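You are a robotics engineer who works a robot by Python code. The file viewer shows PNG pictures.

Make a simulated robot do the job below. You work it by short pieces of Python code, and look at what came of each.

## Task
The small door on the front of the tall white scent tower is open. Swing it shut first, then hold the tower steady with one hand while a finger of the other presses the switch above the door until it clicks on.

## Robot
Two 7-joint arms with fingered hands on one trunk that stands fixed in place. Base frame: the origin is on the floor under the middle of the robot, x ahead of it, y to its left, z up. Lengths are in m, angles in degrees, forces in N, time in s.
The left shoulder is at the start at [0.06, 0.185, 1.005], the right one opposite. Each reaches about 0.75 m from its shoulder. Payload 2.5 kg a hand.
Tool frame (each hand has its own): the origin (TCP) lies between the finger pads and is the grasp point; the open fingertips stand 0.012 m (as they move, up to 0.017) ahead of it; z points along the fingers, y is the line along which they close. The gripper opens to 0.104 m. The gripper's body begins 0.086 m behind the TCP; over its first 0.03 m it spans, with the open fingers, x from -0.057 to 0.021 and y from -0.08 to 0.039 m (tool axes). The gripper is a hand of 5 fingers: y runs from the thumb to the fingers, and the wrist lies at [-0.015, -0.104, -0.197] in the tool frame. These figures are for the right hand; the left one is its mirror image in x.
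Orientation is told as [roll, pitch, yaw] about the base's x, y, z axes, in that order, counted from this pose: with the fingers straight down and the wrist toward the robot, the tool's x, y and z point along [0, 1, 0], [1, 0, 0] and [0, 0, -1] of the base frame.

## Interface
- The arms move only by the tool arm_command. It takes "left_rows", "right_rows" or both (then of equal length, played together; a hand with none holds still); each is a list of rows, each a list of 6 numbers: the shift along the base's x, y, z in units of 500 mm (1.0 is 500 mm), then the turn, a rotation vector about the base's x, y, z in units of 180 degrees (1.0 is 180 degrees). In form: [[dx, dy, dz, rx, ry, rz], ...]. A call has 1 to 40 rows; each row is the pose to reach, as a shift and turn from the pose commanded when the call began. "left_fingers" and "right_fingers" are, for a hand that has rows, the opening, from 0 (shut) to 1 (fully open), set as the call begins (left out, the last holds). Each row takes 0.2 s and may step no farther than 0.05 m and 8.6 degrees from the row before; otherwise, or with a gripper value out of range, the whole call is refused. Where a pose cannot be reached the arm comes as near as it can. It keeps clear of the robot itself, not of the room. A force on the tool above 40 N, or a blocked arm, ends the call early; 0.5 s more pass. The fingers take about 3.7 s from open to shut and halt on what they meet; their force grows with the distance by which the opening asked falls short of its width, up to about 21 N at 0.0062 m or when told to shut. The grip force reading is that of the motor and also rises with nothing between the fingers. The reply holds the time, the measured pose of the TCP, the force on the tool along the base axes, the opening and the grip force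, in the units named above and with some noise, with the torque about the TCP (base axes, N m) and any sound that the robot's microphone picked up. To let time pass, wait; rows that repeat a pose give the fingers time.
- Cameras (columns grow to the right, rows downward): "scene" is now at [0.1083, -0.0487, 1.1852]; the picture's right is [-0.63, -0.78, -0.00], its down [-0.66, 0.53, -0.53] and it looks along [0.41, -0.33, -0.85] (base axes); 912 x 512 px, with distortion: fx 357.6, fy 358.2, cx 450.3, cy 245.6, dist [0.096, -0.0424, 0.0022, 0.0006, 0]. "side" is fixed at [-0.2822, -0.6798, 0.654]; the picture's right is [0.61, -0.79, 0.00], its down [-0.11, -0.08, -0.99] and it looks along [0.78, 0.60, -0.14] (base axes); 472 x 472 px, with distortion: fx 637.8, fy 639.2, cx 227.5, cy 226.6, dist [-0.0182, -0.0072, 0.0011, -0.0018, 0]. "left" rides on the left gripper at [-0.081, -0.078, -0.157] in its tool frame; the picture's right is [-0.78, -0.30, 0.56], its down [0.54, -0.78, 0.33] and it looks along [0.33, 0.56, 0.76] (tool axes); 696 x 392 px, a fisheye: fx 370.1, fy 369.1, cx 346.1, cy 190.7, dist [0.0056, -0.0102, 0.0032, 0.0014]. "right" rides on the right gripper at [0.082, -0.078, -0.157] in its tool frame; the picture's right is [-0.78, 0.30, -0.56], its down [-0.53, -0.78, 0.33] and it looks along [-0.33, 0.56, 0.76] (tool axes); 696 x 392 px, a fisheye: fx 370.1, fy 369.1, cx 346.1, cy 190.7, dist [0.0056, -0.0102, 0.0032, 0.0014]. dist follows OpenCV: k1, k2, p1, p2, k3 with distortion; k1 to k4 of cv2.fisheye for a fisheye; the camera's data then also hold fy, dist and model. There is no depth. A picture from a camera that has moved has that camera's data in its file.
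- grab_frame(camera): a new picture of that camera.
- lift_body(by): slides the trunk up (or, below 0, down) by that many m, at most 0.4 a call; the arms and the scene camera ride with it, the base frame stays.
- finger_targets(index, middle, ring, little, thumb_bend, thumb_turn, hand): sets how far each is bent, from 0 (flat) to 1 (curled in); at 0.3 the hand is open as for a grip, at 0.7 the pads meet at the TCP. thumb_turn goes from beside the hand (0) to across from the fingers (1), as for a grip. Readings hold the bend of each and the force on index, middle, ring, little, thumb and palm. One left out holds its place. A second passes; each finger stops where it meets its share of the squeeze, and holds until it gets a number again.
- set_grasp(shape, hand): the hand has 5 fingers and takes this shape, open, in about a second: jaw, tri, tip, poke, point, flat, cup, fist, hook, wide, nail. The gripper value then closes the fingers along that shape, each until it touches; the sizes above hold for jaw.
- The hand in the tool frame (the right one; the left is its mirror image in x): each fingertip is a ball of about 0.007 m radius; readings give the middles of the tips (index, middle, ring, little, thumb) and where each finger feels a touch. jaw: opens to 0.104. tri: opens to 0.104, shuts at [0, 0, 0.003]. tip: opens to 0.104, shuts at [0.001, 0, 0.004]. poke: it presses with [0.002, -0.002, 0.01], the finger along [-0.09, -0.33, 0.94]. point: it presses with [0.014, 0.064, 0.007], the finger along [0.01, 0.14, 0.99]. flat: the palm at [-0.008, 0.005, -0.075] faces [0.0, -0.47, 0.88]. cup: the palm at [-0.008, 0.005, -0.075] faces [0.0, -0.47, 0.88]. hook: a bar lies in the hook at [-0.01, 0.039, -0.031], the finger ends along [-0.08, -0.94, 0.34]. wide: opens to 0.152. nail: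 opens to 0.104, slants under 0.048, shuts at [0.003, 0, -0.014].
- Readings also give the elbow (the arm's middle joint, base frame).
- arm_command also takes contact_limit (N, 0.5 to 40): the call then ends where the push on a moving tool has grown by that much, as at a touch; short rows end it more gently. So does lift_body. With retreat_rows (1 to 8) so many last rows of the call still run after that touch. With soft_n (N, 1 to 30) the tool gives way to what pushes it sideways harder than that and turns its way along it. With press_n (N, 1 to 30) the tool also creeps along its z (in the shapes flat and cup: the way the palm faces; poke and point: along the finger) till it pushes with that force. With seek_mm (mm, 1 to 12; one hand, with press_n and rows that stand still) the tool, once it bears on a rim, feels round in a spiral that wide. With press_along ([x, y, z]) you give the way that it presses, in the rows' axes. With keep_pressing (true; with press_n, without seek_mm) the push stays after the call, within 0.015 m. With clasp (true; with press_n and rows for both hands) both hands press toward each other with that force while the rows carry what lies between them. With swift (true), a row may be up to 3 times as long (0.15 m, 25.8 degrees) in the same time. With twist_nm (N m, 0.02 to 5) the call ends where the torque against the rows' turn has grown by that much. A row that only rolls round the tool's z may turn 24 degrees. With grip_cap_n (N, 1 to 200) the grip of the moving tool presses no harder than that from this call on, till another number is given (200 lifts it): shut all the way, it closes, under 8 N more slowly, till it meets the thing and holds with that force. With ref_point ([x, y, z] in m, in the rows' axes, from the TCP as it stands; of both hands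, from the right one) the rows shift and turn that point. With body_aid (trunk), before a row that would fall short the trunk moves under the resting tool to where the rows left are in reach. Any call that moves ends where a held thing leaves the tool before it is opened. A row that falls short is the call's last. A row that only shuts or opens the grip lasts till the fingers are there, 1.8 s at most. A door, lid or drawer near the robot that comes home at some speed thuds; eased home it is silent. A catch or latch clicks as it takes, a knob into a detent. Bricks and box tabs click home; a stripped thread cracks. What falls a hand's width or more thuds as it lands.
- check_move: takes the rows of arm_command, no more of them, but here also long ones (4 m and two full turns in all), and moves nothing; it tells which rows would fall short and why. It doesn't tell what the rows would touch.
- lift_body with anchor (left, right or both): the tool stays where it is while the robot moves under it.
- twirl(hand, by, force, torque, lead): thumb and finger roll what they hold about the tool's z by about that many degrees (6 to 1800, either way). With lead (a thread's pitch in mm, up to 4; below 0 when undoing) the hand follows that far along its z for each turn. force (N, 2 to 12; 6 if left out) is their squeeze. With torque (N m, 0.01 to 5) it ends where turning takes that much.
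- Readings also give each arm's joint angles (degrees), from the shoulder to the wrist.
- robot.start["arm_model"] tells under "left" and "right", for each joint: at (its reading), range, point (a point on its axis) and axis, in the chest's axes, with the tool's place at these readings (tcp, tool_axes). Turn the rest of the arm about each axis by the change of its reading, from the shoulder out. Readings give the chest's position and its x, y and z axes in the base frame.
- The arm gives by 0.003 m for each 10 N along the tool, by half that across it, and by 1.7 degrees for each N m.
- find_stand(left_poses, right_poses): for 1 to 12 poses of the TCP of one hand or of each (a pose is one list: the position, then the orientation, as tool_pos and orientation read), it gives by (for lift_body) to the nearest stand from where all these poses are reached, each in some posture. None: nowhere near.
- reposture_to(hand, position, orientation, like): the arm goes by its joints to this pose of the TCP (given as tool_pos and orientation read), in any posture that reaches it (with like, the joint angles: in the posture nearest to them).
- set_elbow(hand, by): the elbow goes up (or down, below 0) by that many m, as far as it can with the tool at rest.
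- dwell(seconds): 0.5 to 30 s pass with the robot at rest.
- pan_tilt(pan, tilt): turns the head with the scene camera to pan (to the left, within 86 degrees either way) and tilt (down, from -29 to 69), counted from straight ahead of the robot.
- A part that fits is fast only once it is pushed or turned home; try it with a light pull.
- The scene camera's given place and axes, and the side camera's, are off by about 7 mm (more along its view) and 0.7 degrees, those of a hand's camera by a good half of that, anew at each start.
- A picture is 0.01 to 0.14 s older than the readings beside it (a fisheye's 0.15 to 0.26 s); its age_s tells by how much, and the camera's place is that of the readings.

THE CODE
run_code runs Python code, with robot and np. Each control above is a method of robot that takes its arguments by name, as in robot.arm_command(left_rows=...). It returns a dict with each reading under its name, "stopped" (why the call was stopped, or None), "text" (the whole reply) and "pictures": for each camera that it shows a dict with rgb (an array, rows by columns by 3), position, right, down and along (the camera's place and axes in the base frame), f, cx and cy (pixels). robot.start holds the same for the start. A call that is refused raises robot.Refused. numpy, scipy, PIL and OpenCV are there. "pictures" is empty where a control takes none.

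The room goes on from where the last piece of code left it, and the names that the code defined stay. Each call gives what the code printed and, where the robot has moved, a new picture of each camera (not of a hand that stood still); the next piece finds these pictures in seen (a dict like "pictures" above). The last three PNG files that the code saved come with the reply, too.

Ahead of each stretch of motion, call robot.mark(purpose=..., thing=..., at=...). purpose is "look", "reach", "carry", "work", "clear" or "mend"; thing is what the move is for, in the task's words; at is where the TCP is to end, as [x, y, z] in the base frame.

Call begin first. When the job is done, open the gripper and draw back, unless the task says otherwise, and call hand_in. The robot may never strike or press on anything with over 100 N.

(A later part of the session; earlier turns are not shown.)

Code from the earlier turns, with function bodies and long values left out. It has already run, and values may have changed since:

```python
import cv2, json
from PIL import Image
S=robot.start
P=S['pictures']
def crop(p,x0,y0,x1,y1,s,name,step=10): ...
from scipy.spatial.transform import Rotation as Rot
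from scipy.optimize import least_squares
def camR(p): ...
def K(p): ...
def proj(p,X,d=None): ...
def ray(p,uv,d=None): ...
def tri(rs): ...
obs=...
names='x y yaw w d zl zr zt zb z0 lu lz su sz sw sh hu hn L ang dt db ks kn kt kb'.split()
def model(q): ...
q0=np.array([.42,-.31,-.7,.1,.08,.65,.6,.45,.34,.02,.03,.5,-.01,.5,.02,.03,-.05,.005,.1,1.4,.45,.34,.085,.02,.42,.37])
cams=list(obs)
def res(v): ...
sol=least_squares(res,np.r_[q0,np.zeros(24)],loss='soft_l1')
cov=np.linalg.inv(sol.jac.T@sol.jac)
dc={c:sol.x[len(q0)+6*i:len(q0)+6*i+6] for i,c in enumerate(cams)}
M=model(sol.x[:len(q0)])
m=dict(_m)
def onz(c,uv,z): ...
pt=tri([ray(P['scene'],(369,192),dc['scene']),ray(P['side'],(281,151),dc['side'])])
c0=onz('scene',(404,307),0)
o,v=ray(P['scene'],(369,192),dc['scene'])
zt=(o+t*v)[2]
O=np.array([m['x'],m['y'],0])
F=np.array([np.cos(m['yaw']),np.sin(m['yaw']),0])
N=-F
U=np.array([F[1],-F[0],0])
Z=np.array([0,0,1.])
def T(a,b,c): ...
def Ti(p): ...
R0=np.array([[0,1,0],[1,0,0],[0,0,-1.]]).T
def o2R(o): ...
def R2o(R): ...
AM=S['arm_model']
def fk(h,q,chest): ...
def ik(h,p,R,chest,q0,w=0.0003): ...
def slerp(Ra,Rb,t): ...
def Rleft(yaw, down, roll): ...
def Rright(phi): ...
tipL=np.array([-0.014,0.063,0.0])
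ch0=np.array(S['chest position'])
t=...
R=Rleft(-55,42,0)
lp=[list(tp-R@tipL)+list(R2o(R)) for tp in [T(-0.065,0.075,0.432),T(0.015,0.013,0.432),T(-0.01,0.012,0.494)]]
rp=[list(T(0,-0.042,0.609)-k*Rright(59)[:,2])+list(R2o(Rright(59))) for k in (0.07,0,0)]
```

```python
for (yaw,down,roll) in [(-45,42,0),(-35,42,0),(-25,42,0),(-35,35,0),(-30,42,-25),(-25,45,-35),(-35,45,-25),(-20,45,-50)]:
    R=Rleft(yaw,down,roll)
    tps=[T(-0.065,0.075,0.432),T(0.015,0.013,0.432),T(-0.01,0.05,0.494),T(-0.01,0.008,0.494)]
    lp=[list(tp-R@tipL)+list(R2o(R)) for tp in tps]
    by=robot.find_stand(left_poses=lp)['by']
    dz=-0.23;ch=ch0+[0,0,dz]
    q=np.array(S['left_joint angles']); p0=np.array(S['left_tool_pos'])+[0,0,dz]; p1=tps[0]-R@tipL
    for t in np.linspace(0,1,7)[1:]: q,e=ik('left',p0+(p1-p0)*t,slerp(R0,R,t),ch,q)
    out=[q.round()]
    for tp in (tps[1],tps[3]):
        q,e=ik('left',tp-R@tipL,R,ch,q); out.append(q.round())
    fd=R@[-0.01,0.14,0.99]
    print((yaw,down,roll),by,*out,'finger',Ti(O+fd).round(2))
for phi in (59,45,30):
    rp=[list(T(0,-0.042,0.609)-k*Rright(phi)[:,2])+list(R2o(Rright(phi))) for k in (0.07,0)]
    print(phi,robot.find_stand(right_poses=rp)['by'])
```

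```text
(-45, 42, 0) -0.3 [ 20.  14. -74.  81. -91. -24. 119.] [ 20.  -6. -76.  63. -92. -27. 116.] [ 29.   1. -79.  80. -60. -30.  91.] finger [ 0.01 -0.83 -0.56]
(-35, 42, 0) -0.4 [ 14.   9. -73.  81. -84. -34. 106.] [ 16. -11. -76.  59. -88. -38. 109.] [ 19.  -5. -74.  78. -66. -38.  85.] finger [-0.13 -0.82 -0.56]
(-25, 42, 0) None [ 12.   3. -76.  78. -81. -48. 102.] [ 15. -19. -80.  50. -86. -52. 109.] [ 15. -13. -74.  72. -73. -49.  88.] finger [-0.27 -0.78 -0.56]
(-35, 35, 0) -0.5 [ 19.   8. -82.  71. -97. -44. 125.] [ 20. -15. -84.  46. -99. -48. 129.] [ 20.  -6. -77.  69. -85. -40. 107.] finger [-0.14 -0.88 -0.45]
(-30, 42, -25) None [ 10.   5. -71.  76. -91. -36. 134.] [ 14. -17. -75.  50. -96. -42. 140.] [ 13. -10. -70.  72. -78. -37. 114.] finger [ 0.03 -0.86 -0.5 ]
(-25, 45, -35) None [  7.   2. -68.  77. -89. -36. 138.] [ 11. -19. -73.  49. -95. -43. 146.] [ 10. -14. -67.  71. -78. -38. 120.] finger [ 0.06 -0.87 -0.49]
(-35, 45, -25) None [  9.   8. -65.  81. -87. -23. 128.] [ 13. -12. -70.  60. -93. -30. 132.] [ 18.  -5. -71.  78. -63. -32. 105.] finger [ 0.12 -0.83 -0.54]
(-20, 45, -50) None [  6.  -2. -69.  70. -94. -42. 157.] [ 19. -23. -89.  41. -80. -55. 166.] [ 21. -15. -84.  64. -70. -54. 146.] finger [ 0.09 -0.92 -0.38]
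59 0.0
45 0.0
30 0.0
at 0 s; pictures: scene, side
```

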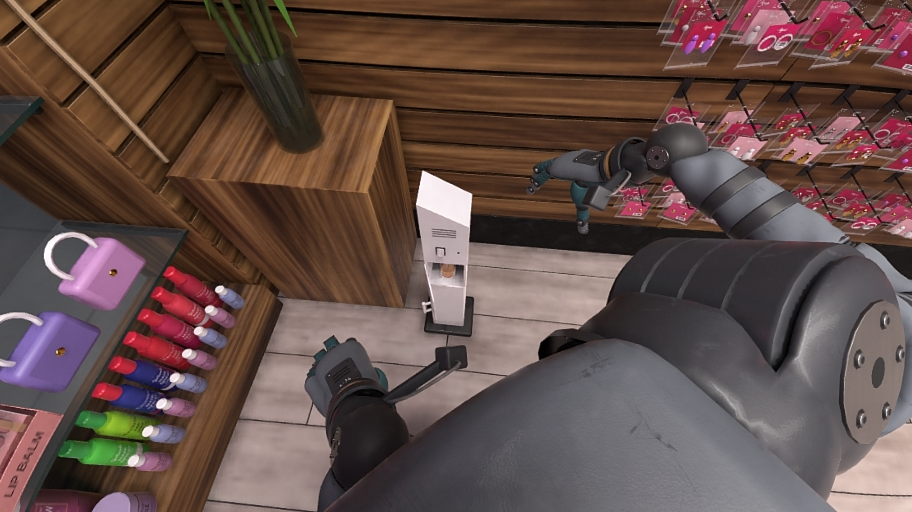

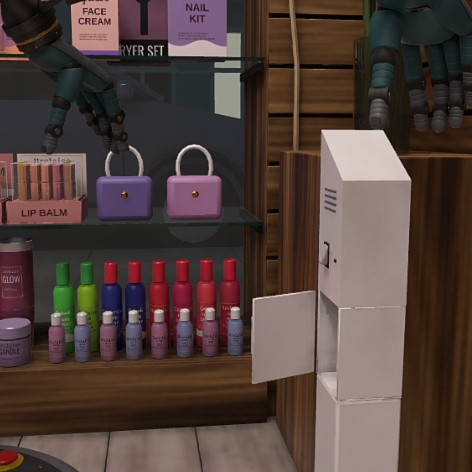

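```python
def row(p,R,p0,Rs): return list((p-p0)/0.5)+list(Rot.from_matrix(R@Rs.T).as_rotvec()/np.pi)
pL=np.array(S['left_tool_pos']);RL=o2R(S['left_orientation'])
for (yaw,down,roll) in [(-55,42,0),(-62,42,0),(-55,50,0),(-60,45,-20)]:
    R=Rleft(yaw,down,roll)
    tps=[T(-0.065,0.075,0.432),T(0.015,0.013,0.432),T(-0.01,0.05,0.494),T(-0.01,0.008,0.494)]
    lp=[list(tp-R@tipL)+list(R2o(R)) for tp in tps]
    print((yaw,down,roll),robot.find_stand(left_poses=lp)['by'])
    for dz in (0.22,0.3):
        r=robot.check_move(left_rows=[row(tp-R@tipL+[0,0,dz],R,pL,RL) for tp in tps])
        print('  ',dz,r['text'])
```

```text
(-55, 42, 0) -0.3
   0.22 every row is in reach
left fingertips at the last pose, as now bent (base frame): [[0.435, -0.267, 0.708], [0.45, -0.259, 0.708], [0.462, -0.247, 0.712], [0.465, -0.225, 0.722], [0.395, -0.199, 0.622]]
   0.3 every row is in reach
left fingertips at the last pose, as now bent (base frame): [[0.435, -0.267, 0.788], [0.45, -0.259, 0.788], [0.462, -0.247, 0.792], [0.465, -0.225, 0.802], [0.395, -0.199, 0.702]]
(-62, 42, 0) -0.4
   0.22 every row is in reach
left fingertips at the last pose, as now bent (base frame): [[0.435, -0.268, 0.708], [0.451, -0.261, 0.708], [0.465, -0.251, 0.712], [0.471, -0.23, 0.722], [0.404, -0.195, 0.622]]
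   0.3 every row is in reach
left fingertips at the last pose, as now bent (base frame): [[0.435, -0.268, 0.788], [0.451, -0.261, 0.788], [0.465, -0.251, 0.792], [0.471, -0.23, 0.802], [0.404, -0.195, 0.702]]
(-55, 50, 0) -0.3
   0.22 every row is in reach
left fingertips at the last pose, as now bent (base frame): [[0.434, -0.266, 0.709], [0.449, -0.258, 0.708], [0.462, -0.247, 0.712], [0.466, -0.226, 0.725], [0.388, -0.189, 0.634]]
   0.3 every row is in reach
left fingertips at the last pose, as now bent (base frame): [[0.434, -0.266, 0.789], [0.449, -0.258, 0.788], [0.462, -0.247, 0.792], [0.466, -0.226, 0.805], [0.388, -0.189, 0.714]]
(-60, 45, -20) -0.4
   0.22 every row is in reach
left fingertips at the last pose, as now bent (base frame): [[0.433, -0.269, 0.706], [0.448, -0.262, 0.7], [0.461, -0.251, 0.698], [0.469, -0.229, 0.703], [0.372, -0.208, 0.627]]
   0.3 every row is in reach
left fingertips at the last pose, as now bent (base frame): [[0.433, -0.269, 0.786], [0.448, -0.262, 0.78], [0.461, -0.251, 0.778], [0.469, -0.229, 0.783], [0.372, -0.208, 0.707]]
at 0 s; pictures: scene, side
```

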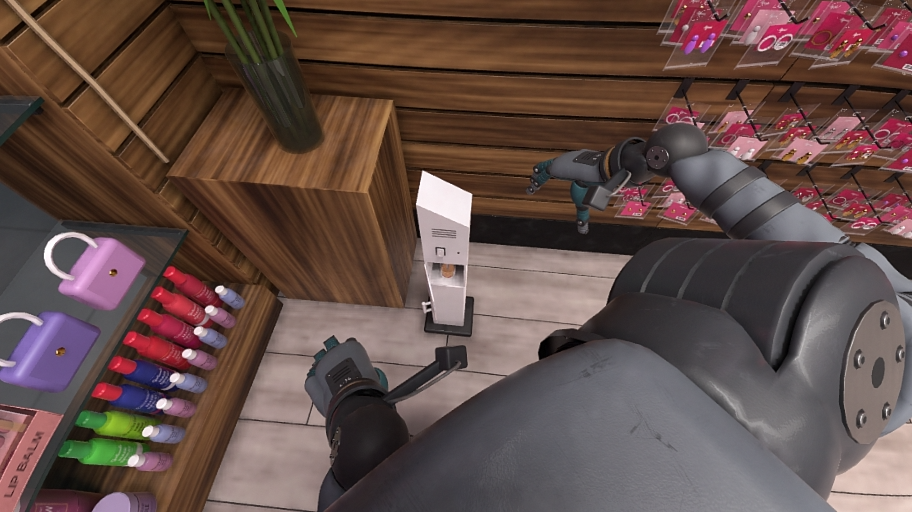

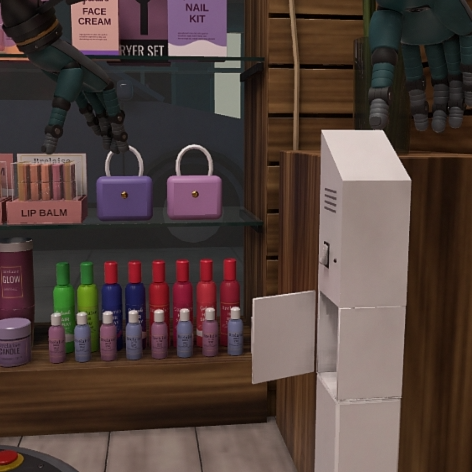

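```python
pR=np.array(S['right_tool_pos']);RR=o2R(S['right_orientation'])
R=Rleft(-55,42,0)
for dz in (0.26,):
  for phi in (59,45):
    up=np.array([0,0,dz]); Rg=Rright(phi); g=T(0,-0.042,0.609)
    Ls=[row(pL,RL,pL,RL)]+[row(tp-R@tipL+up,R,pL,RL) for tp in tps]
    Rs=[row(pR+up,RR,pR,RR)]*3+[row(g-0.07*Rg[:,2]+up,Rg,pR,RR),row(g+up,Rg,pR,RR)]
    print(phi,robot.check_move(left_rows=Ls,right_rows=Rs)['text'])
q=np.array(S['right_joint angles'])
for t in np.linspace(0,1,7)[1:]: q,e=ik('right',pR,RR,ch0+[0,0,-0.26*t],q)
print(q.round(),Ti(fk('right',q,ch0+[0,0,-0.26])[2]))
# first hook on the wall
o,v=ray(P['scene'],(686,85),dc['scene']); t=(-0.352-Ti(o)[1])/(v@N); print('hook',Ti(o+t*v))
```

```text
59 every row is in reach
left fingertips at the last pose, as now bent (base frame): [[0.435, -0.267, 0.748], [0.45, -0.259, 0.748], [0.462, -0.247, 0.752], [0.465, -0.225, 0.762], [0.395, -0.199, 0.662]]
right fingertips at the last pose, as now bent (base frame): [[0.503, -0.352, 0.871], [0.494, -0.363, 0.861], [0.482, -0.375, 0.856], [0.465, -0.389, 0.865], [0.417, -0.274, 0.868]]
45 every row is in reach
left fingertips at the last pose, as now bent (base frame): [[0.435, -0.267, 0.748], [0.45, -0.259, 0.748], [0.462, -0.247, 0.752], [0.465, -0.225, 0.762], [0.395, -0.199, 0.662]]
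right fingertips at the last pose, as now bent (base frame): [[0.503, -0.353, 0.873], [0.496, -0.361, 0.86], [0.485, -0.372, 0.851], [0.467, -0.387, 0.854], [0.417, -0.273, 0.869]]
[-45.  69.  88. 113.  90. -97.   2.] [[0.1449 0.3751 0.7464]
 [0.1876 0.3327 0.7465]
 [0.2558 0.2944 0.7255]
 [0.4105 0.19   0.6894]
 [0.3804 0.1354 0.7457]
 [0.2872 0.0502 0.8646]
 [0.2639 0.027  0.8205]]
hook [ 0.4825 -0.352   0.6802]
at 0 s; pictures: scene, side
```

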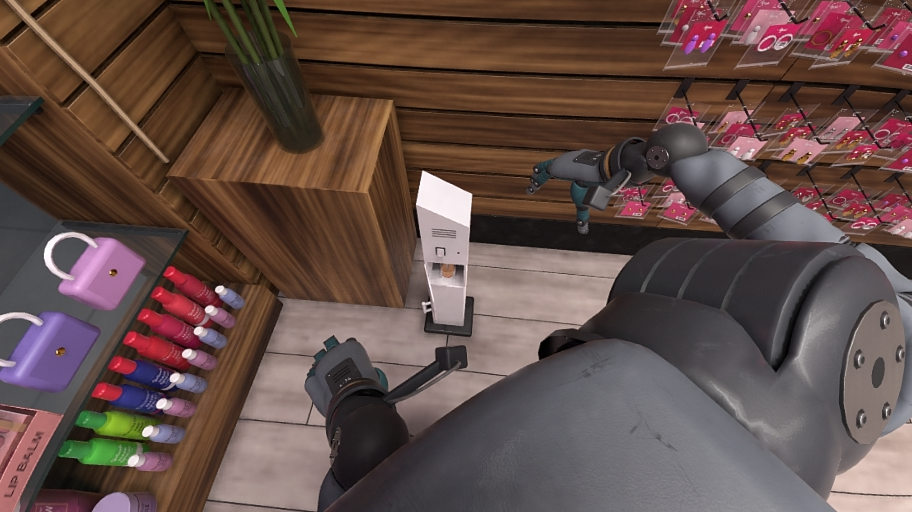

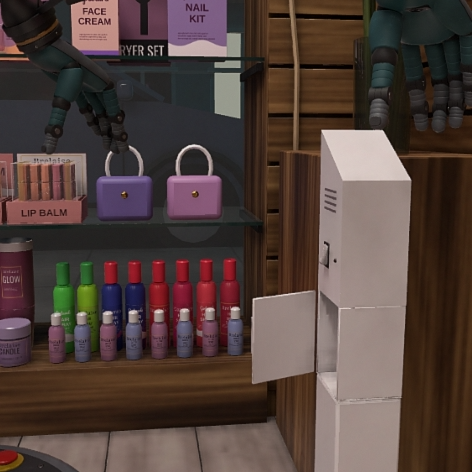

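```python
RLw=Rleft(-55,42,0)
robot.mark(purpose="reach",thing="small door of the scent tower",at=[float(x) for x in T(-0.065,0.075,0.432)-RLw@tipL])
r=robot.lift_body(by=-0.26,anchor="right"); print(r['text'])
r=robot.set_grasp(shape="point",hand="left"); print(r['text'])
```

```text
t: 4.5
left_tool_pos: [0.2641, -0.0212, 0.3795]
left_orientation: [0.1, 0.2, 0.0]
left_ft_force: [-0.4, 0.3, 0.1]
left_wrist_torque: [0.01, -0.05, -0.02]
left_width: 0.1037
left_finger_force: 0.1
left_shape: jaw
left_bend: [0.3, 0.3, 0.3, 0.3, 0.3, 0.97]
left_finger forces: [0.0, 0.0, 0.1, 0.0, 0.1, 0.0]
left_fingertips: [[-0.0064, 0.0585, 0.003], [0.0111, 0.0593, 0.0037], [0.0283, 0.0599, 0.0007], [0.0428, 0.056, -0.0188], [0.0008, -0.0591, 0.002]]
left_joint angles: [-9.2, 4.7, -58.3, 126.6, -35.8, -93.9, 47.0]
left_elbow: [0.0295, 0.1891, 0.4757]
right_tool_pos: [0.2942, -0.4401, 0.6684]
right_orientation: [0.1, 0.2, 0.1]
right_ft_force: [0.6, 1.5, 0.4]
right_wrist_torque: [0.0, -0.01, -0.01]
right_width: 0.1036
right_finger_force: 0.1
right_shape: jaw
right_bend: [0.3, 0.3, 0.3, 0.3, 0.3, 0.97]
right_finger forces: [0.0, 0.1, 0.0, 0.0, 0.0, 0.1]
right_fingertips: [[0.005, 0.0582, 0.0032], [-0.012, 0.0591, 0.0043], [-0.0286, 0.0594, 0.0006], [-0.0429, 0.0563, -0.0187], [-0.0003, -0.0594, 0.0026]]
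right_joint angles: [-46.4, 69.1, 89.8, 113.3, 90.2, -96.5, 2.3]
right_elbow: [0.0047, -0.444, 0.6921]
trunk travel left (down, up): [-0.3, 0.55]
chest position: [0.0015, -0.0013, 0.7451]
chest axes: [[1.0, 0.0, -0.0011], [0.0, 1.0, 0.0023], [0.0011, -0.0023, 1.0]]
head pan, tilt: [-39.0, 57.8]
t: 6.0
left_tool_pos: [0.2638, -0.021, 0.3793]
left_orientation: [0.1, 0.2, 0.1]
left_ft_force: [-0.2, 0.0, -0.3]
left_wrist_torque: [0.0, 0.05, -0.03]
left_width: 0.0
left_finger_force: 0.0
left_shape: point
left_bend: [0.27, 0.98, 0.96, 0.95, 0.98, 0.61]
left_finger forces: [0.1, 0.1, 0.0, 0.0, 0.1, 0.0]
left_fingertips: [[-0.0144, 0.064, 0.0003], [0.0091, -0.0069, -0.0545], [0.0247, -0.0109, -0.056], [0.0365, -0.0102, -0.0602], [-0.0176, 0.0322, -0.0275]]
left_joint angles: [-9.2, 4.7, -58.3, 126.6, -35.9, -93.9, 47.1]
left_elbow: [0.0295, 0.1891, 0.4757]
right_tool_pos: [0.2939, -0.4395, 0.6684]
right_orientation: [0.1, 0.2, 0.1]
right_ft_force: [-0.4, -0.2, -0.9]
right_wrist_torque: [0.01, 0.0, 0.01]
right_width: 0.1036
right_finger_force: 0.2
right_shape: jaw
right_bend: [0.3, 0.3, 0.3, 0.3, 0.3, 0.97]
right_finger forces: [0.0, 0.0, 0.1, 0.1, 0.0, 0.0]
right_fingertips: [[0.005, 0.0582, 0.0032], [-0.012, 0.0591, 0.0043], [-0.0286, 0.0594, 0.0006], [-0.0429, 0.0563, -0.0187], [-0.0003, -0.0594, 0.0026]]
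right_joint angles: [-46.4, 69.0, 89.7, 113.3, 90.2, -96.4, 2.3]
right_elbow: [0.0047, -0.444, 0.6921]
trunk travel left (down, up): [-0.3, 0.55]
chest position: [0.0015, -0.0013, 0.7451]
chest axes: [[1.0, 0.0, -0.0011], [0.0, 1.0, 0.0023], [0.0011, -0.0023, 1.0]]
head pan, tilt: [-39.0, 57.8]
at 6 s; pictures: scene, left, side
```

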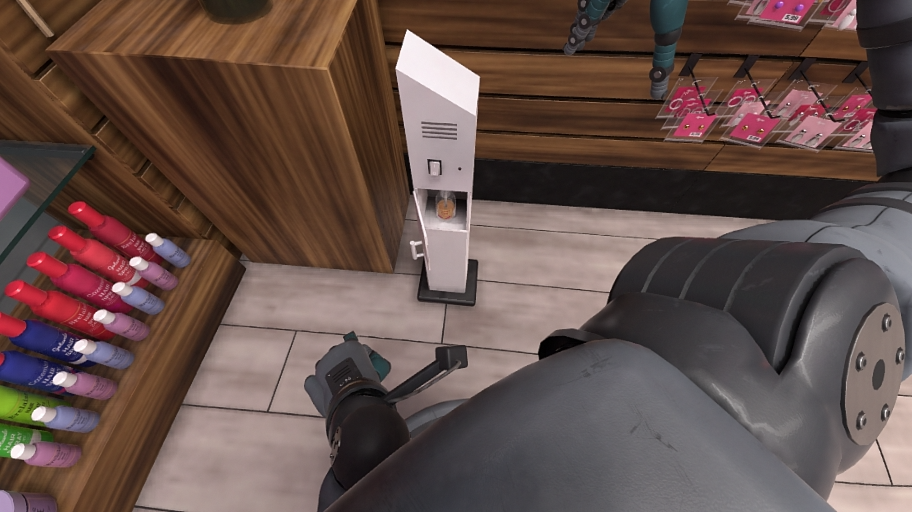

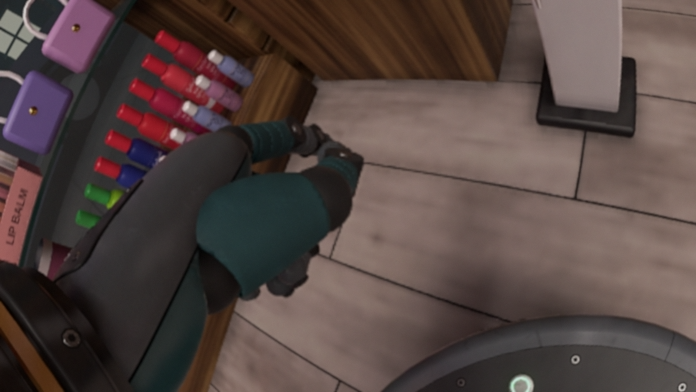

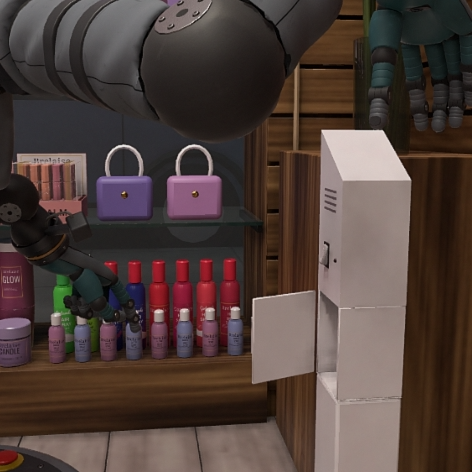

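```python
P1=dict(seen)
tipL=np.array(r['left_fingertips'][0])
cur={'left':(np.array(r['left_tool_pos']),o2R(r['left_orientation'])),'right':(np.array(r['right_tool_pos']),o2R(r['right_orientation']))}
def pose(r,h): return np.array(r[h+'_tool_pos']),o2R(r[h+'_orientation'])
def tips(r,h):
    p,R=pose(r,h); return p+np.array(r[h+'_fingertips'])@R.T
def show(r,hs=('left','right')):
    print('t',r['t'],'stopped',r['stopped'],[ (k,r[k]) for k in r if k not in S and k!='pictures'])
    for h in hs:
        print(h,r[h+'_tool_pos'],r[h+'_orientation'],'F(u,n,z)',Ti(O+np.array(r[h+'_ft_force'])).round(1),'ff',r[h+'_finger forces'],'w',r[h+'_width'],'q',r[h+'_joint angles'])
        print(' tips',Ti(tips(r,h)).round(4).tolist())
def go(left=None,right=None,check=False,**kw):
    a={}
    for h,L in (('left',left),('right',right)):
        if L: a[h+'_rows']=[[float(x) for x in row(p,R,*cur[h])] for p,R in L]
    if check: return robot.check_move(**a)['text']
    r=robot.arm_command(**a,**kw)
    for h,L in (('left',left),('right',right)):
        if L: cur[h]=L[-1] if not r['stopped'] else pose(r,h)
    return r
def ease(n): t=np.arange(1,n+1)/n; return 0.5*t+0.5*(3*t**2-2*t**3)
Ra=Rleft(-63,42,0); tp=T(-0.068,0.085,0.435); p1=tp-Ra@tipL
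p0,Rs=cur['left']
path=[(p0+(p1-p0)*t,slerp(Rs,Ra,t)) for t in ease(13)]
for p,R in path: print(Ti(p+R@tipL),Ti(p+R@[-0.081,-0.078,-0.157]))
c=go(left=path,check=True);print(c)
if c.startswith('every row'):
    robot.mark(purpose="reach",thing="small door of the scent tower",at=p1.tolist())
    r=go(left=path);show(r,['left'])
```

```text
[-0.1059  0.2383  0.3817] [0.0398 0.3048 0.5356]
[-0.1036  0.2253  0.3857] [0.0393 0.3091 0.5338]
[-0.1005  0.2102  0.3905] [0.0372 0.314  0.5305]
[-0.0969  0.194   0.396 ] [0.0332 0.319  0.5255]
[-0.0929  0.1773  0.4018] [0.0267 0.3237 0.5184]
[-0.0886  0.161   0.4077] [0.0178 0.3273 0.5094]
[-0.0844  0.1454  0.4135] [0.0065 0.3293 0.4988]
[-0.0803  0.1311  0.4189] [-0.0067  0.3293  0.487 ]
[-0.0766  0.1183  0.4236] [-0.021   0.3272  0.4748]
[-0.0735  0.1071  0.4277] [-0.0356  0.3232  0.4627]
[-0.0711  0.0978  0.4309] [-0.0495  0.3179  0.4515]
[-0.0692  0.0904  0.4333] [-0.0616  0.3123  0.442 ]
[-0.068  0.085  0.435] [-0.0711  0.3071  0.4347]
every row is in reach
left fingertips at the last pose, as now bent (base frame): [[0.415, -0.177, 0.435], [0.396, -0.088, 0.419], [0.408, -0.077, 0.417], [0.418, -0.069, 0.419], [0.393, -0.142, 0.429]]
t 9.6 stopped None [("left joints allow a turn about the tool's z of", [230.0, -60.0])]
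left [0.4095, -0.1326, 0.3874] [-0.4, -48.0, -62.5] F(u,n,z) [-1.   0.8 -0.5] ff [0.0, 0.1, 0.0, 0.1, 0.0, 0.1] w 0.0 q [24.6, 21.0, -65.5, 83.7, -11.8, 10.5, 42.7]
 tips [[-0.0695, 0.0863, 0.4346], [-0.1183, 0.1638, 0.4203], [-0.1364, 0.1643, 0.4209], [-0.1491, 0.164, 0.4246], [-0.0795, 0.1269, 0.4284]]
at 10 s; pictures: scene, left, side
```

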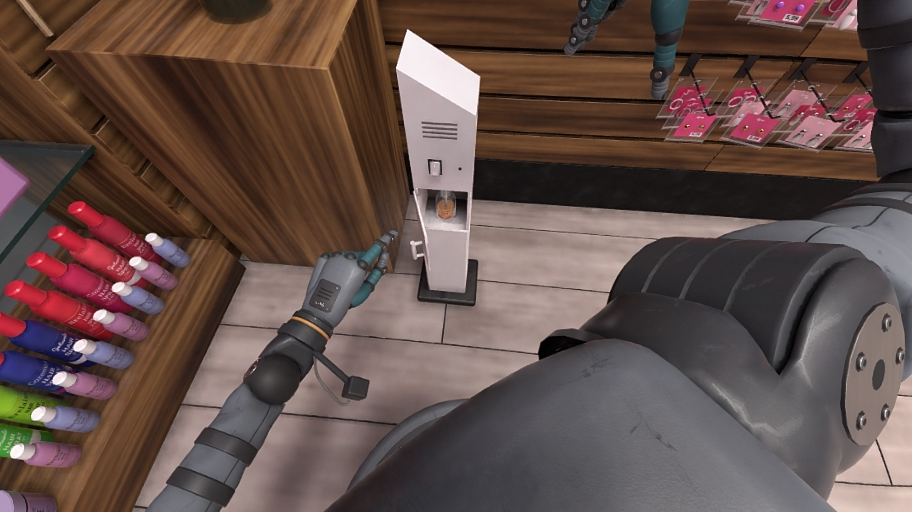

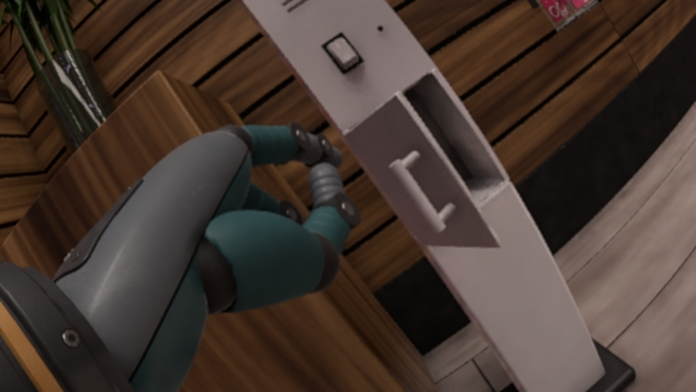

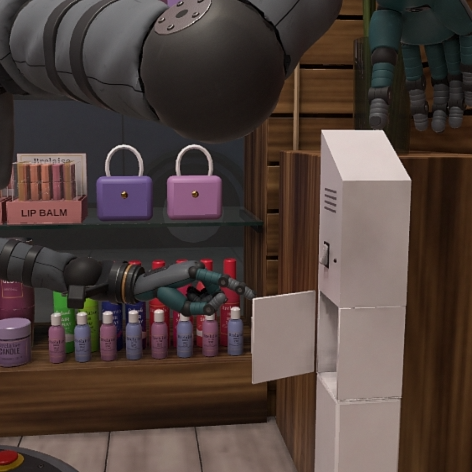

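```python
P2=dict(seen); r2=r
crop(P2['left'],290,0,540,270,4,'a.png')
crop(P2['scene'],370,20,500,310,4,'b.png')
crop(P2['side'],150,230,350,400,5,'c.png')
for c in ('left','scene','side'):
    print(c,{k:proj(P2[c],M[k],dc[c])[0].round(1).tolist() for k in M})
    print('tips',proj(P2[c],tips(r,'left')[[0,4]],dc[c]).round(1).tolist(),proj(P2[c],tips(r,'right'),dc[c]).round(1).tolist())
```

```text
left {'TFL': [209.5, -45.7], 'TBL': [230.9, -10.6], 'TFR': [332.1, -61.7], 'TBR': [331.8, -22.4], 'LED': [380.5, 27.0], 'bTL': [321.3, 43.7], 'bTR': [341.5, 30.3], 'bBL': [344.3, 73.8], 'bBR': [364.6, 60.0], 'oTR': [436.6, 65.5], 'oBR': [509.9, 176.6], 'oTRb': [415.4, 83.6], 'oBRb': [475.8, 172.3], 'cFL': [545.2, 423.5], 'cFR': [606.1, 372.7], 'cBR': [572.2, 345.0], 'hT': [345.2, 131.7], 'hB': [424.7, 243.0], 'fT': [396.6, 89.0], 'fB': [500.1, 244.5], 'kT': [391.8, 158.9], 'kB': [443.1, 232.9]}
tips [[333.8, 156.8], [324.9, 179.3]] [[377.7, -112.4], [384.6, -108.9], [388.8, -108.1], [386.1, -116.6], [447.5, -176.9]]
scene {'TFL': [395.7, 66.4], 'TBL': [406.8, 26.7], 'TFR': [476.4, 114.6], 'TBR': [480.1, 75.0], 'LED': [459.9, 168.2], 'bTL': [427.4, 158.4], 'bTR': [441.0, 159.3], 'bBL': [428.8, 173.4], 'bBR': [441.7, 174.3], 'oTR': [471.4, 191.6], 'oBR': [468.9, 230.7], 'oTRb': [474.6, 155.7], 'oBRb': [471.7, 197.6], 'cFL': [428.5, 289.6], 'cFR': [465.0, 292.8], 'cBR': [467.3, 265.3], 'hT': [413.4, 190.2], 'hB': [419.1, 228.4], 'fT': [425.3, 236.2], 'fB': [429.6, 270.3], 'kT': [411.9, 242.3], 'kB': [415.1, 258.9]}
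tips [[394.4, 232.4], [384.1, 255.4]] [[572.4, 47.1], [581.0, 42.3], [590.9, 33.8], [606.6, 13.2], [661.0, 91.1]]
side {'TFL': [321.0, 129.3], 'TBL': [382.1, 129.5], 'TFR': [342.6, 180.1], 'TBR': [410.4, 179.5], 'LED': [334.9, 260.1], 'bTL': [324.0, 240.3], 'bTR': [328.5, 243.0], 'bBL': [323.5, 265.1], 'bBR': [327.9, 268.4], 'oTR': [339.4, 307.8], 'oBR': [336.9, 401.1], 'oTRb': [405.5, 305.5], 'oBRb': [401.6, 397.4], 'cFL': [311.6, 567.0], 'cFR': [330.6, 616.5], 'cBR': [391.8, 610.2], 'hT': [314.6, 290.0], 'hB': [313.0, 371.3], 'fT': [252.8, 298.2], 'fB': [252.2, 383.5], 'kT': [254.1, 316.4], 'kB': [253.9, 356.6]}
tips [[253.3, 296.1], [223.3, 299.5]] [[424.0, 125.2], [440.8, 126.3], [457.7, 122.4], [472.5, 101.9], [379.3, 122.1]]
at 10 s; pictures: a.png, b.png, c.png
```

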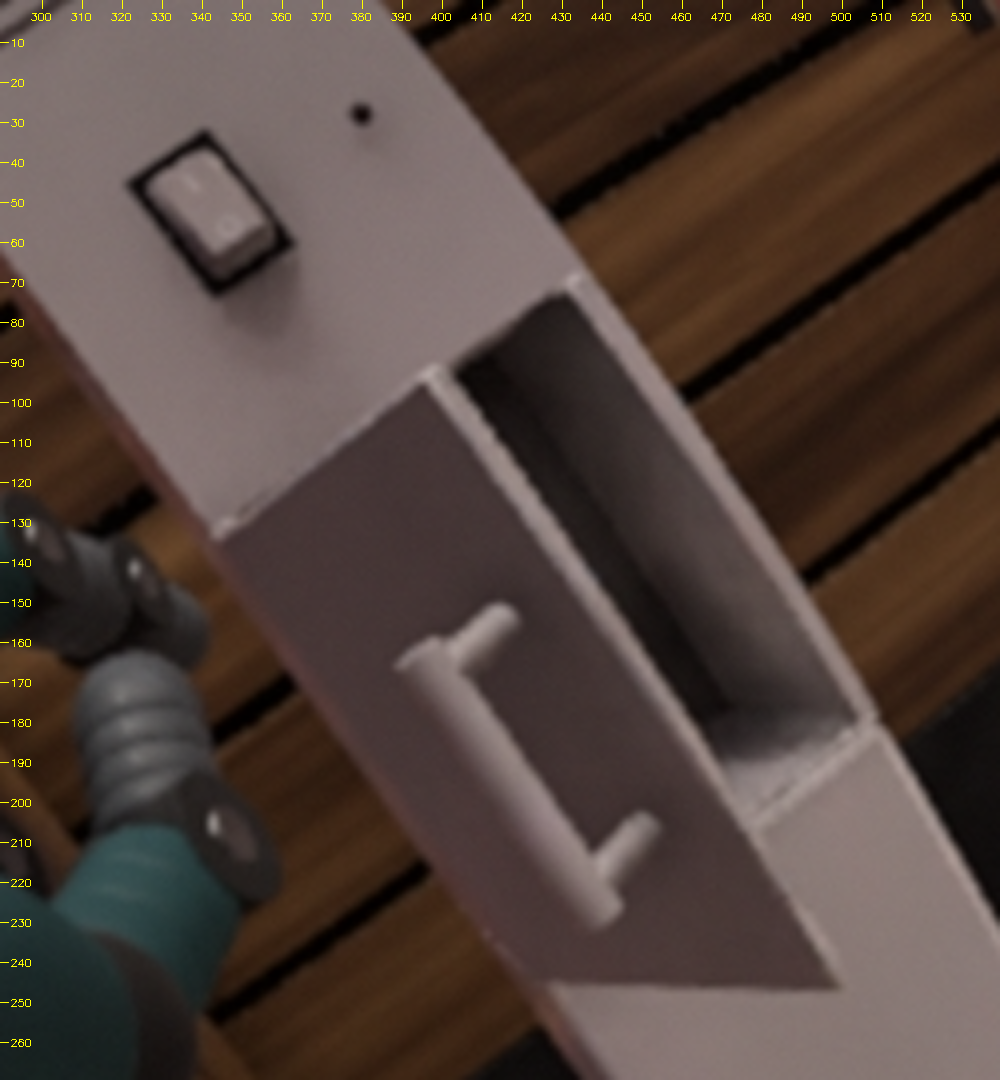

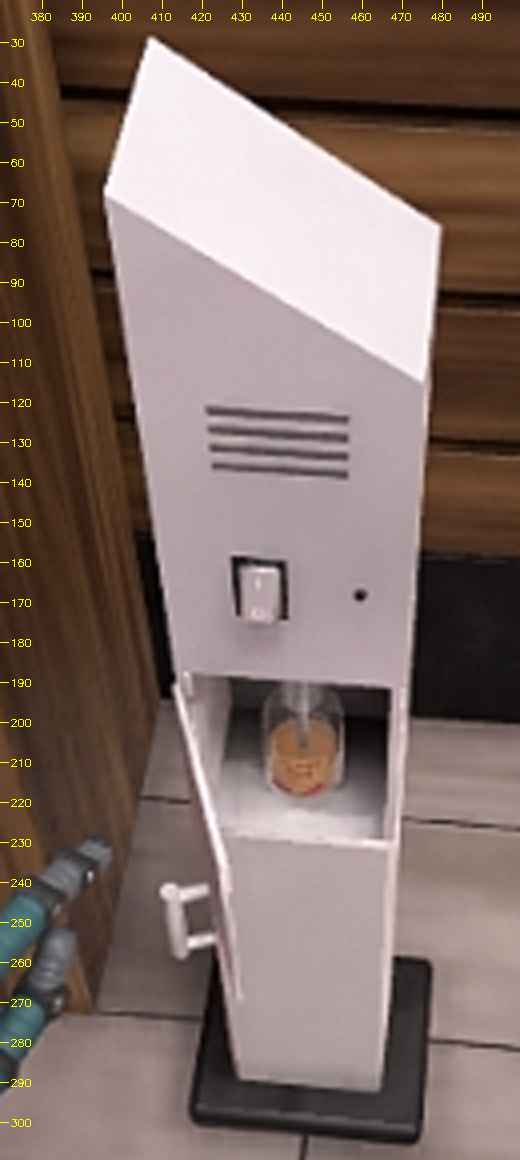

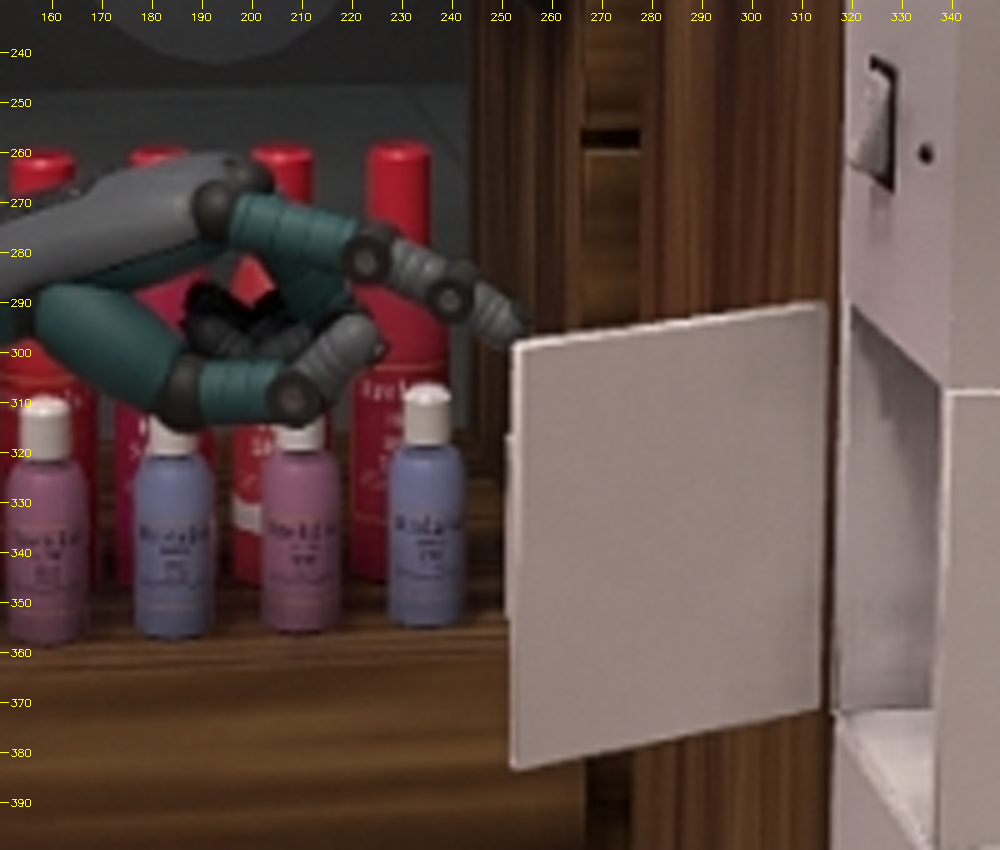

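```python
views=[(c,P[c],obs[c]) for c in cams]
views+=[('left',P2['left'],dict(LED=(379.8,28),bTL=(320.5,45.2),bTR=(341,31.5),bBL=(343.5,74.3),bBR=(363.8,60.3),oBR=(509,178.5),hT=(344.8,132.5),hB=(425.5,244.5),fT=(397,91.8),fB=(501,246),kT=(393.5,161.5),kB=(441.8,229))),
('scene',P2['scene'],dict(TFL=(395.6,67.3),TBL=(407,28.5),TFR=(475.8,115.3),TBR=(479.8,76),LED=(459.5,168.3),bTL=(427.2,158.3),bTR=(441.3,159.3),bBR=(441.8,174.5),oTR=(471,191.5),oBR=(468.8,230.8),hT=(413.5,190.3),fT=(425.5,236.5),kT=(412,242.3),cFL=(429.5,289),cFR=(465,292)))]
tipobs=[('left',P2['left'],tips(r2,'left')[0],(332.5,157)),('scene',P2['scene'],tips(r2,'left')[0],(393.5,232.5)),('side',P2['side'],tips(r2,'left')[0],(251.5,294.8)),('side',P2['side'],tips(r2,'left')[4],(221.5,297.5)),
('side',P2['side'],tips(r2,'right')[0],(422,125.5)),('side',P2['side'],tips(r2,'right')[1],(438.7,126.5)),('side',P2['side'],tips(r2,'right')[4],(378,121.5))]
def res2(v):
    Mm=model(v[:len(q0)]);rr=[];D={c:v[len(q0)+6*i:len(q0)+6*i+6] for i,c in enumerate(cams)}
    for c,p,ob in views:
        ks=list(ob); rr+=list(((proj(p,[Mm[k] for k in ks],D[c])-np.array([ob[k] for k in ks]))/0.8).ravel())
    for c,p,X,uv in tipobs: rr+=list((proj(p,X,D[c])[0]-uv)/1.0)
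    for c in cams:
        d=D[c];s=1 if c in('scene','side') else 0.55
        rr+=list(d[:3]/(np.array([.004,.004,.007])*s))+list(d[3:]/(np.radians(.45)*s))
    return np.array(rr)
sol2=least_squares(res2,sol.x,loss='soft_l1');cov=np.linalg.inv(sol2.jac.T@sol2.jac)
print([(n_,round(v,4),round(s,4)) for n_,v,s in zip(names,sol2.x.tolist(),np.sqrt(np.diag(cov)).tolist())],np.sqrt(np.mean(res2(sol2.x)**2)))
dc={c:sol2.x[len(q0)+6*i:len(q0)+6*i+6] for i,c in enumerate(cams)}
M=model(sol2.x[:len(q0)]); m=dict(_m)
O=np.array([m['x'],m['y'],0]); F=np.array([np.cos(m['yaw']),np.sin(m['yaw']),0]); N=-F; U=np.array([F[1],-F[0],0])
show(r2)
def grab(c,n=1):
    ps=[]
    for i in range(n):
        g=robot.grab_frame(camera=c); ps.append(g['pictures'][c])
    p=dict(ps[-1]); p['rgb']=np.mean([x['rgb'] for x in ps],0).astype(np.uint8); return p
p=dict(P2['left']); p['rgb']=np.clip((p['rgb'].astype(float)-60)*2.2,0,255).astype(np.uint8)
crop(p,310,20,390,85,12,'a.png')
```

```text
[('x', 0.429, 0.0006), ('y', -0.2884, 0.0007), ('yaw', -0.7802, 0.0057), ('w', 0.0992, 0.0008), ('d', 0.0845, 0.0006), ('zl', 0.6618, 0.0009), ('zr', 0.6015, 0.0007), ('zt', 0.4461, 0.0008), ('zb', 0.3266, 0.0009), ('z0', 0.0296, 0.0032), ('lu', 0.0292, 0.0007), ('lz', 0.5016, 0.0007), ('su', -0.0107, 0.0005), ('sz', 0.5016, 0.0006), ('sw', 0.0214, 0.0005), ('sh', 0.0327, 0.0006), ('hu', -0.0496, 0.0006), ('hn', 0.0044, 0.0008), ('L', 0.0973, 0.0007), ('ang', 1.2277, 0.0079), ('dt', 0.4442, 0.0006), ('db', 0.3276, 0.0008), ('ks', 0.0829, 0.0009), ('kn', 0.0217, 0.0005), ('kt', 0.4115, 0.0008), ('kb', 0.3594, 0.0011)] 0.4969184752249638
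t 9.6 stopped None [("left joints allow a turn about the tool's z of", [230.0, -60.0])]
left [0.4095, -0.1326, 0.3874] [-0.4, -48.0, -62.5] F(u,n,z) [-1.   0.8 -0.5] ff [0.0, 0.1, 0.0, 0.1, 0.0, 0.1] w 0.0 q [24.6, 21.0, -65.5, 83.7, -11.8, 10.5, 42.7]
 tips [[-0.0704, 0.0878, 0.4346], [-0.1193, 0.1652, 0.4203], [-0.1374, 0.1658, 0.4209], [-0.1501, 0.1655, 0.4246], [-0.0805, 0.1284, 0.4284]]
right [0.294, -0.4395, 0.6683] [0.1, 0.2, 0.1] F(u,n,z) [-0.1  0.6 -0.4] ff [0.0, 0.1, 0.2, 0.0, 0.1, 0.1] w 0.1036 q [-46.3, 68.9, 89.8, 113.4, 90.2, -96.5, 2.2]
 tips [[0.1578, -0.0481, 0.6649], [0.1692, -0.0607, 0.6638], [0.1808, -0.0726, 0.6674], [0.1931, -0.0806, 0.6867], [0.2444, 0.0316, 0.6659]]
at 10 s; pictures: a.png
```

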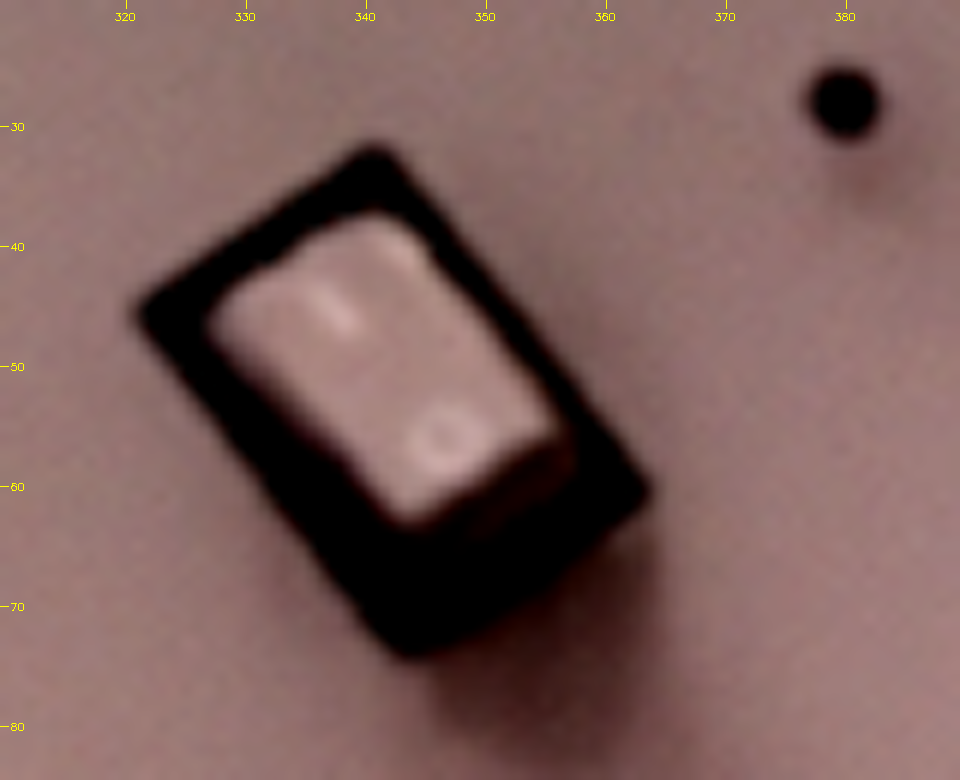

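```python
def doorpt(a,s=0.063,t=0.009,z=0.433):
    a=np.radians(a); return T(m['hu']+s*np.cos(a)-t*np.sin(a),m['hn']+s*np.sin(a)+t*np.cos(a),z)
RLw=Rleft(-55,42,0)
pts=[T(-0.063,0.079,0.434),T(-0.054,0.072,0.4335),T(-0.045,0.068,0.433)]+[doorpt(a) for a in (71,64,57,50,43,36,29,23,17,12,8)]
path=[]
for i,tp in enumerate(pts):
    R=slerp(Ra,RLw,max(0,(i-2)/(len(pts)-3))); path.append((tp-R@tipL,R))
fin=[(doorpt(a)-RLw@tipL,RLw) for a in (6,4,2.5,1,0,-1)]
c=go(left=path+fin,check=True);print(c)
if c.startswith('every row'):
    robot.mark(purpose="work",thing="small door of the scent tower",at=fin[-1][0].tolist())
    r=go(left=path,contact_limit=4);show(r,['left'])
    if not r['stopped']:
        r=go(left=fin,contact_limit=2.5);show(r,['left']);print(r['text'])
```

```text
every row is in reach
left fingertips at the last pose, as now bent (base frame): [[0.41, -0.287, 0.432], [0.378, -0.201, 0.418], [0.387, -0.187, 0.419], [0.395, -0.177, 0.423], [0.383, -0.256, 0.426]]
t 14.3 stopped None [('left_touch', [[-0.0101, 0.0678, 0.0047], None, None, None, None]), ("left joints allow a turn about the tool's z of", [140.0, 0.0])]
left [0.3914, -0.237, 0.3847] [-0.2, -48.4, -55.0] F(u,n,z) [ 0.3 -0.1  0.2] ff [0.5, 0.0, 0.0, 0.0, 0.0, 0.1] w 0.0961 q [12.6, -3.2, -55.6, 74.1, -20.8, 1.9, 29.5]
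 tips [[0.0109, 0.0255, 0.432], [-0.0266, 0.1075, 0.4173], [-0.0444, 0.1104, 0.4179], [-0.0571, 0.1119, 0.4216], [0.007, 0.0659, 0.4257]]
t 15.8 stopped None [('left_touch', [[-0.0117, 0.0689, 0.0052], None, None, None, None]), ("left joints allow a turn about the tool's z of", [130.0, 0.0])]
left [0.3972, -0.244, 0.3851] [-0.2, -48.4, -55.0] F(u,n,z) [-0.2 -0.9 -0.1] ff [0.3, 0.1, 0.0, 0.0, 0.0, 0.0] w 0.0961 q [13.8, -5.1, -55.2, 71.2, -20.8, 2.6, 29.3]
 tips [[0.0115, 0.0163, 0.4322], [-0.0257, 0.0985, 0.4177], [-0.0435, 0.1014, 0.4183], [-0.0562, 0.1028, 0.422], [0.0079, 0.0569, 0.4261]]
t: 15.8
left_tool_pos: [0.3972, -0.244, 0.3851]
left_orientation: [-0.2, -48.4, -55.0]
left_ft_force: [0.8, -0.5, -0.1]
left_wrist_torque: [-0.01, 0.01, -0.03]
left_width: 0.0961
left_finger_force: 0.1
left_shape: point
left_bend: [0.29, 1.0, 1.0, 1.0, 0.99, 0.87]
left_finger forces: [0.3, 0.1, 0.0, 0.0, 0.0, 0.0]
left_fingertips: [[-0.0136, 0.0622, -0.0008], [0.0081, -0.0067, -0.0567], [0.0251, -0.0103, -0.0617], [0.0373, -0.01, -0.0669], [-0.0174, 0.0307, -0.0271]]
left_touch: [[-0.0117, 0.0689, 0.0052], -, -, -, -]
left_joint angles: [13.8, -5.1, -55.2, 71.2, -20.8, 2.6, 29.3]
left_elbow: [0.1344, 0.1462, 0.4906]
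right_tool_pos: [0.294, -0.4395, 0.6682]
right_orientation: [0.1, 0.2, 0.1]
right_ft_force: [0.6, 0.0, 0.6]
right_wrist_torque: [0.0, 0.0, -0.02]
right_width: 0.1036
right_finger_force: 0.1
right_shape: jaw
right_bend: [0.3, 0.3, 0.3, 0.3, 0.3, 0.97]
right_finger forces: [0.1, 0.1, 0.1, 0.1, 0.0, 0.0]
right_fingertips: [[0.005, 0.0582, 0.0032], [-0.012, 0.0591, 0.0043], [-0.0286, 0.0594, 0.0006], [-0.0429, 0.0563, -0.0187], [-0.0003, -0.0594, 0.0026]]
right_joint angles: [-46.3, 68.9, 89.8, 113.5, 90.2, -96.5, 2.3]
right_elbow: [0.0034, -0.4449, 0.6885]
left joints allow a turn about the tool's z of: [130.0, 0.0]
trunk travel left (down, up): [-0.3, 0.55]
chest position: [0.0014, -0.0025, 0.7453]
chest axes: [[1.0, 0.0, -0.0018], [0.0, 1.0, 0.0027], [0.0018, -0.0027, 1.0]]
head pan, tilt: [-39.0, 57.8]
at 16 s; pictures: scene, left, side
```

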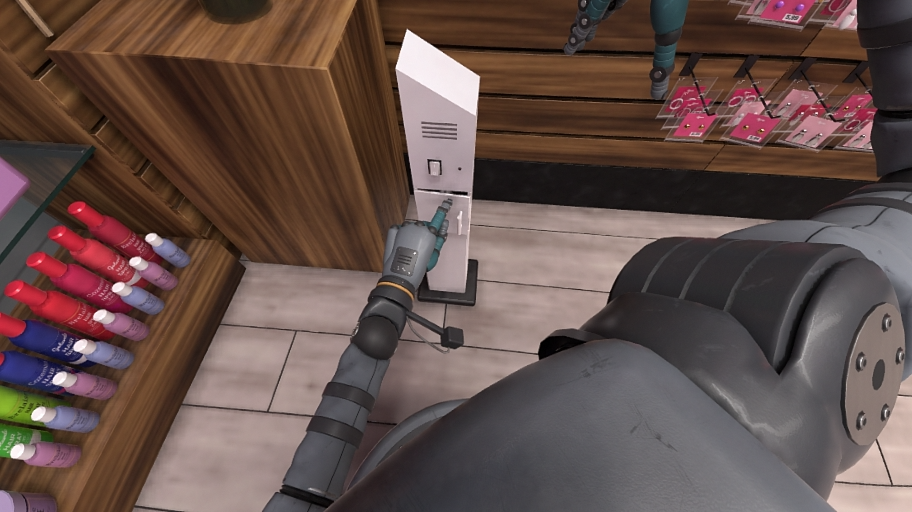

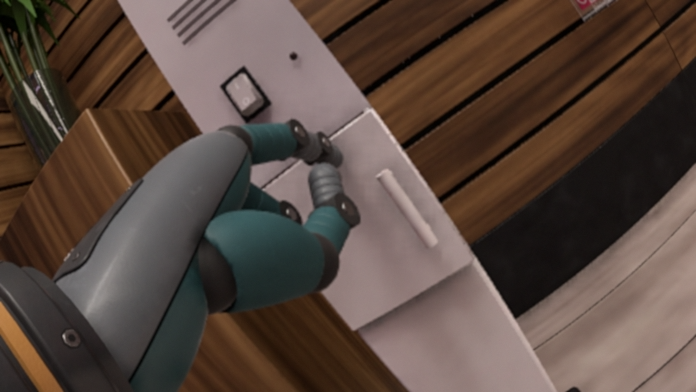

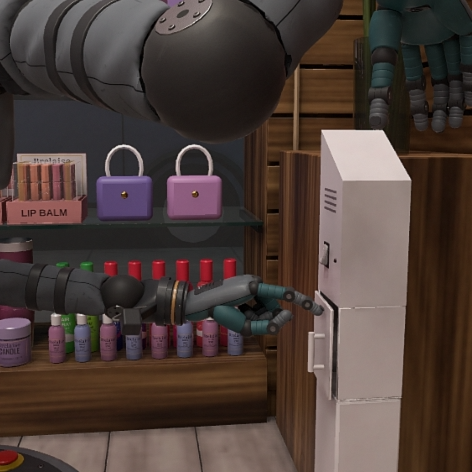

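```python
tipL=np.array(r['left_fingertips'][0])
crop(seen['side'],290,275,360,415,8,'a.png')
crop(seen['scene'],405,150,485,250,10,'b.png')
for a in (0,2,4): print(a,proj(seen['side'],[doorpt(a,m['L'],0,m['dt']),doorpt(a,m['L'],0,m['db'])],dc['side']).round(1).tolist(),proj(seen['scene'],[doorpt(a,m['L'],0,m['dt'])],dc['scene']).round(1).tolist())
```

```text
0 [[335.3, 309.0], [332.9, 399.8]] [[469.6, 194.4]]
2 [[332.6, 309.1], [330.2, 399.9]] [[469.4, 195.9]]
4 [[329.9, 309.2], [327.6, 400.0]] [[469.1, 197.5]]
at 16 s; pictures: a.png, b.png
```

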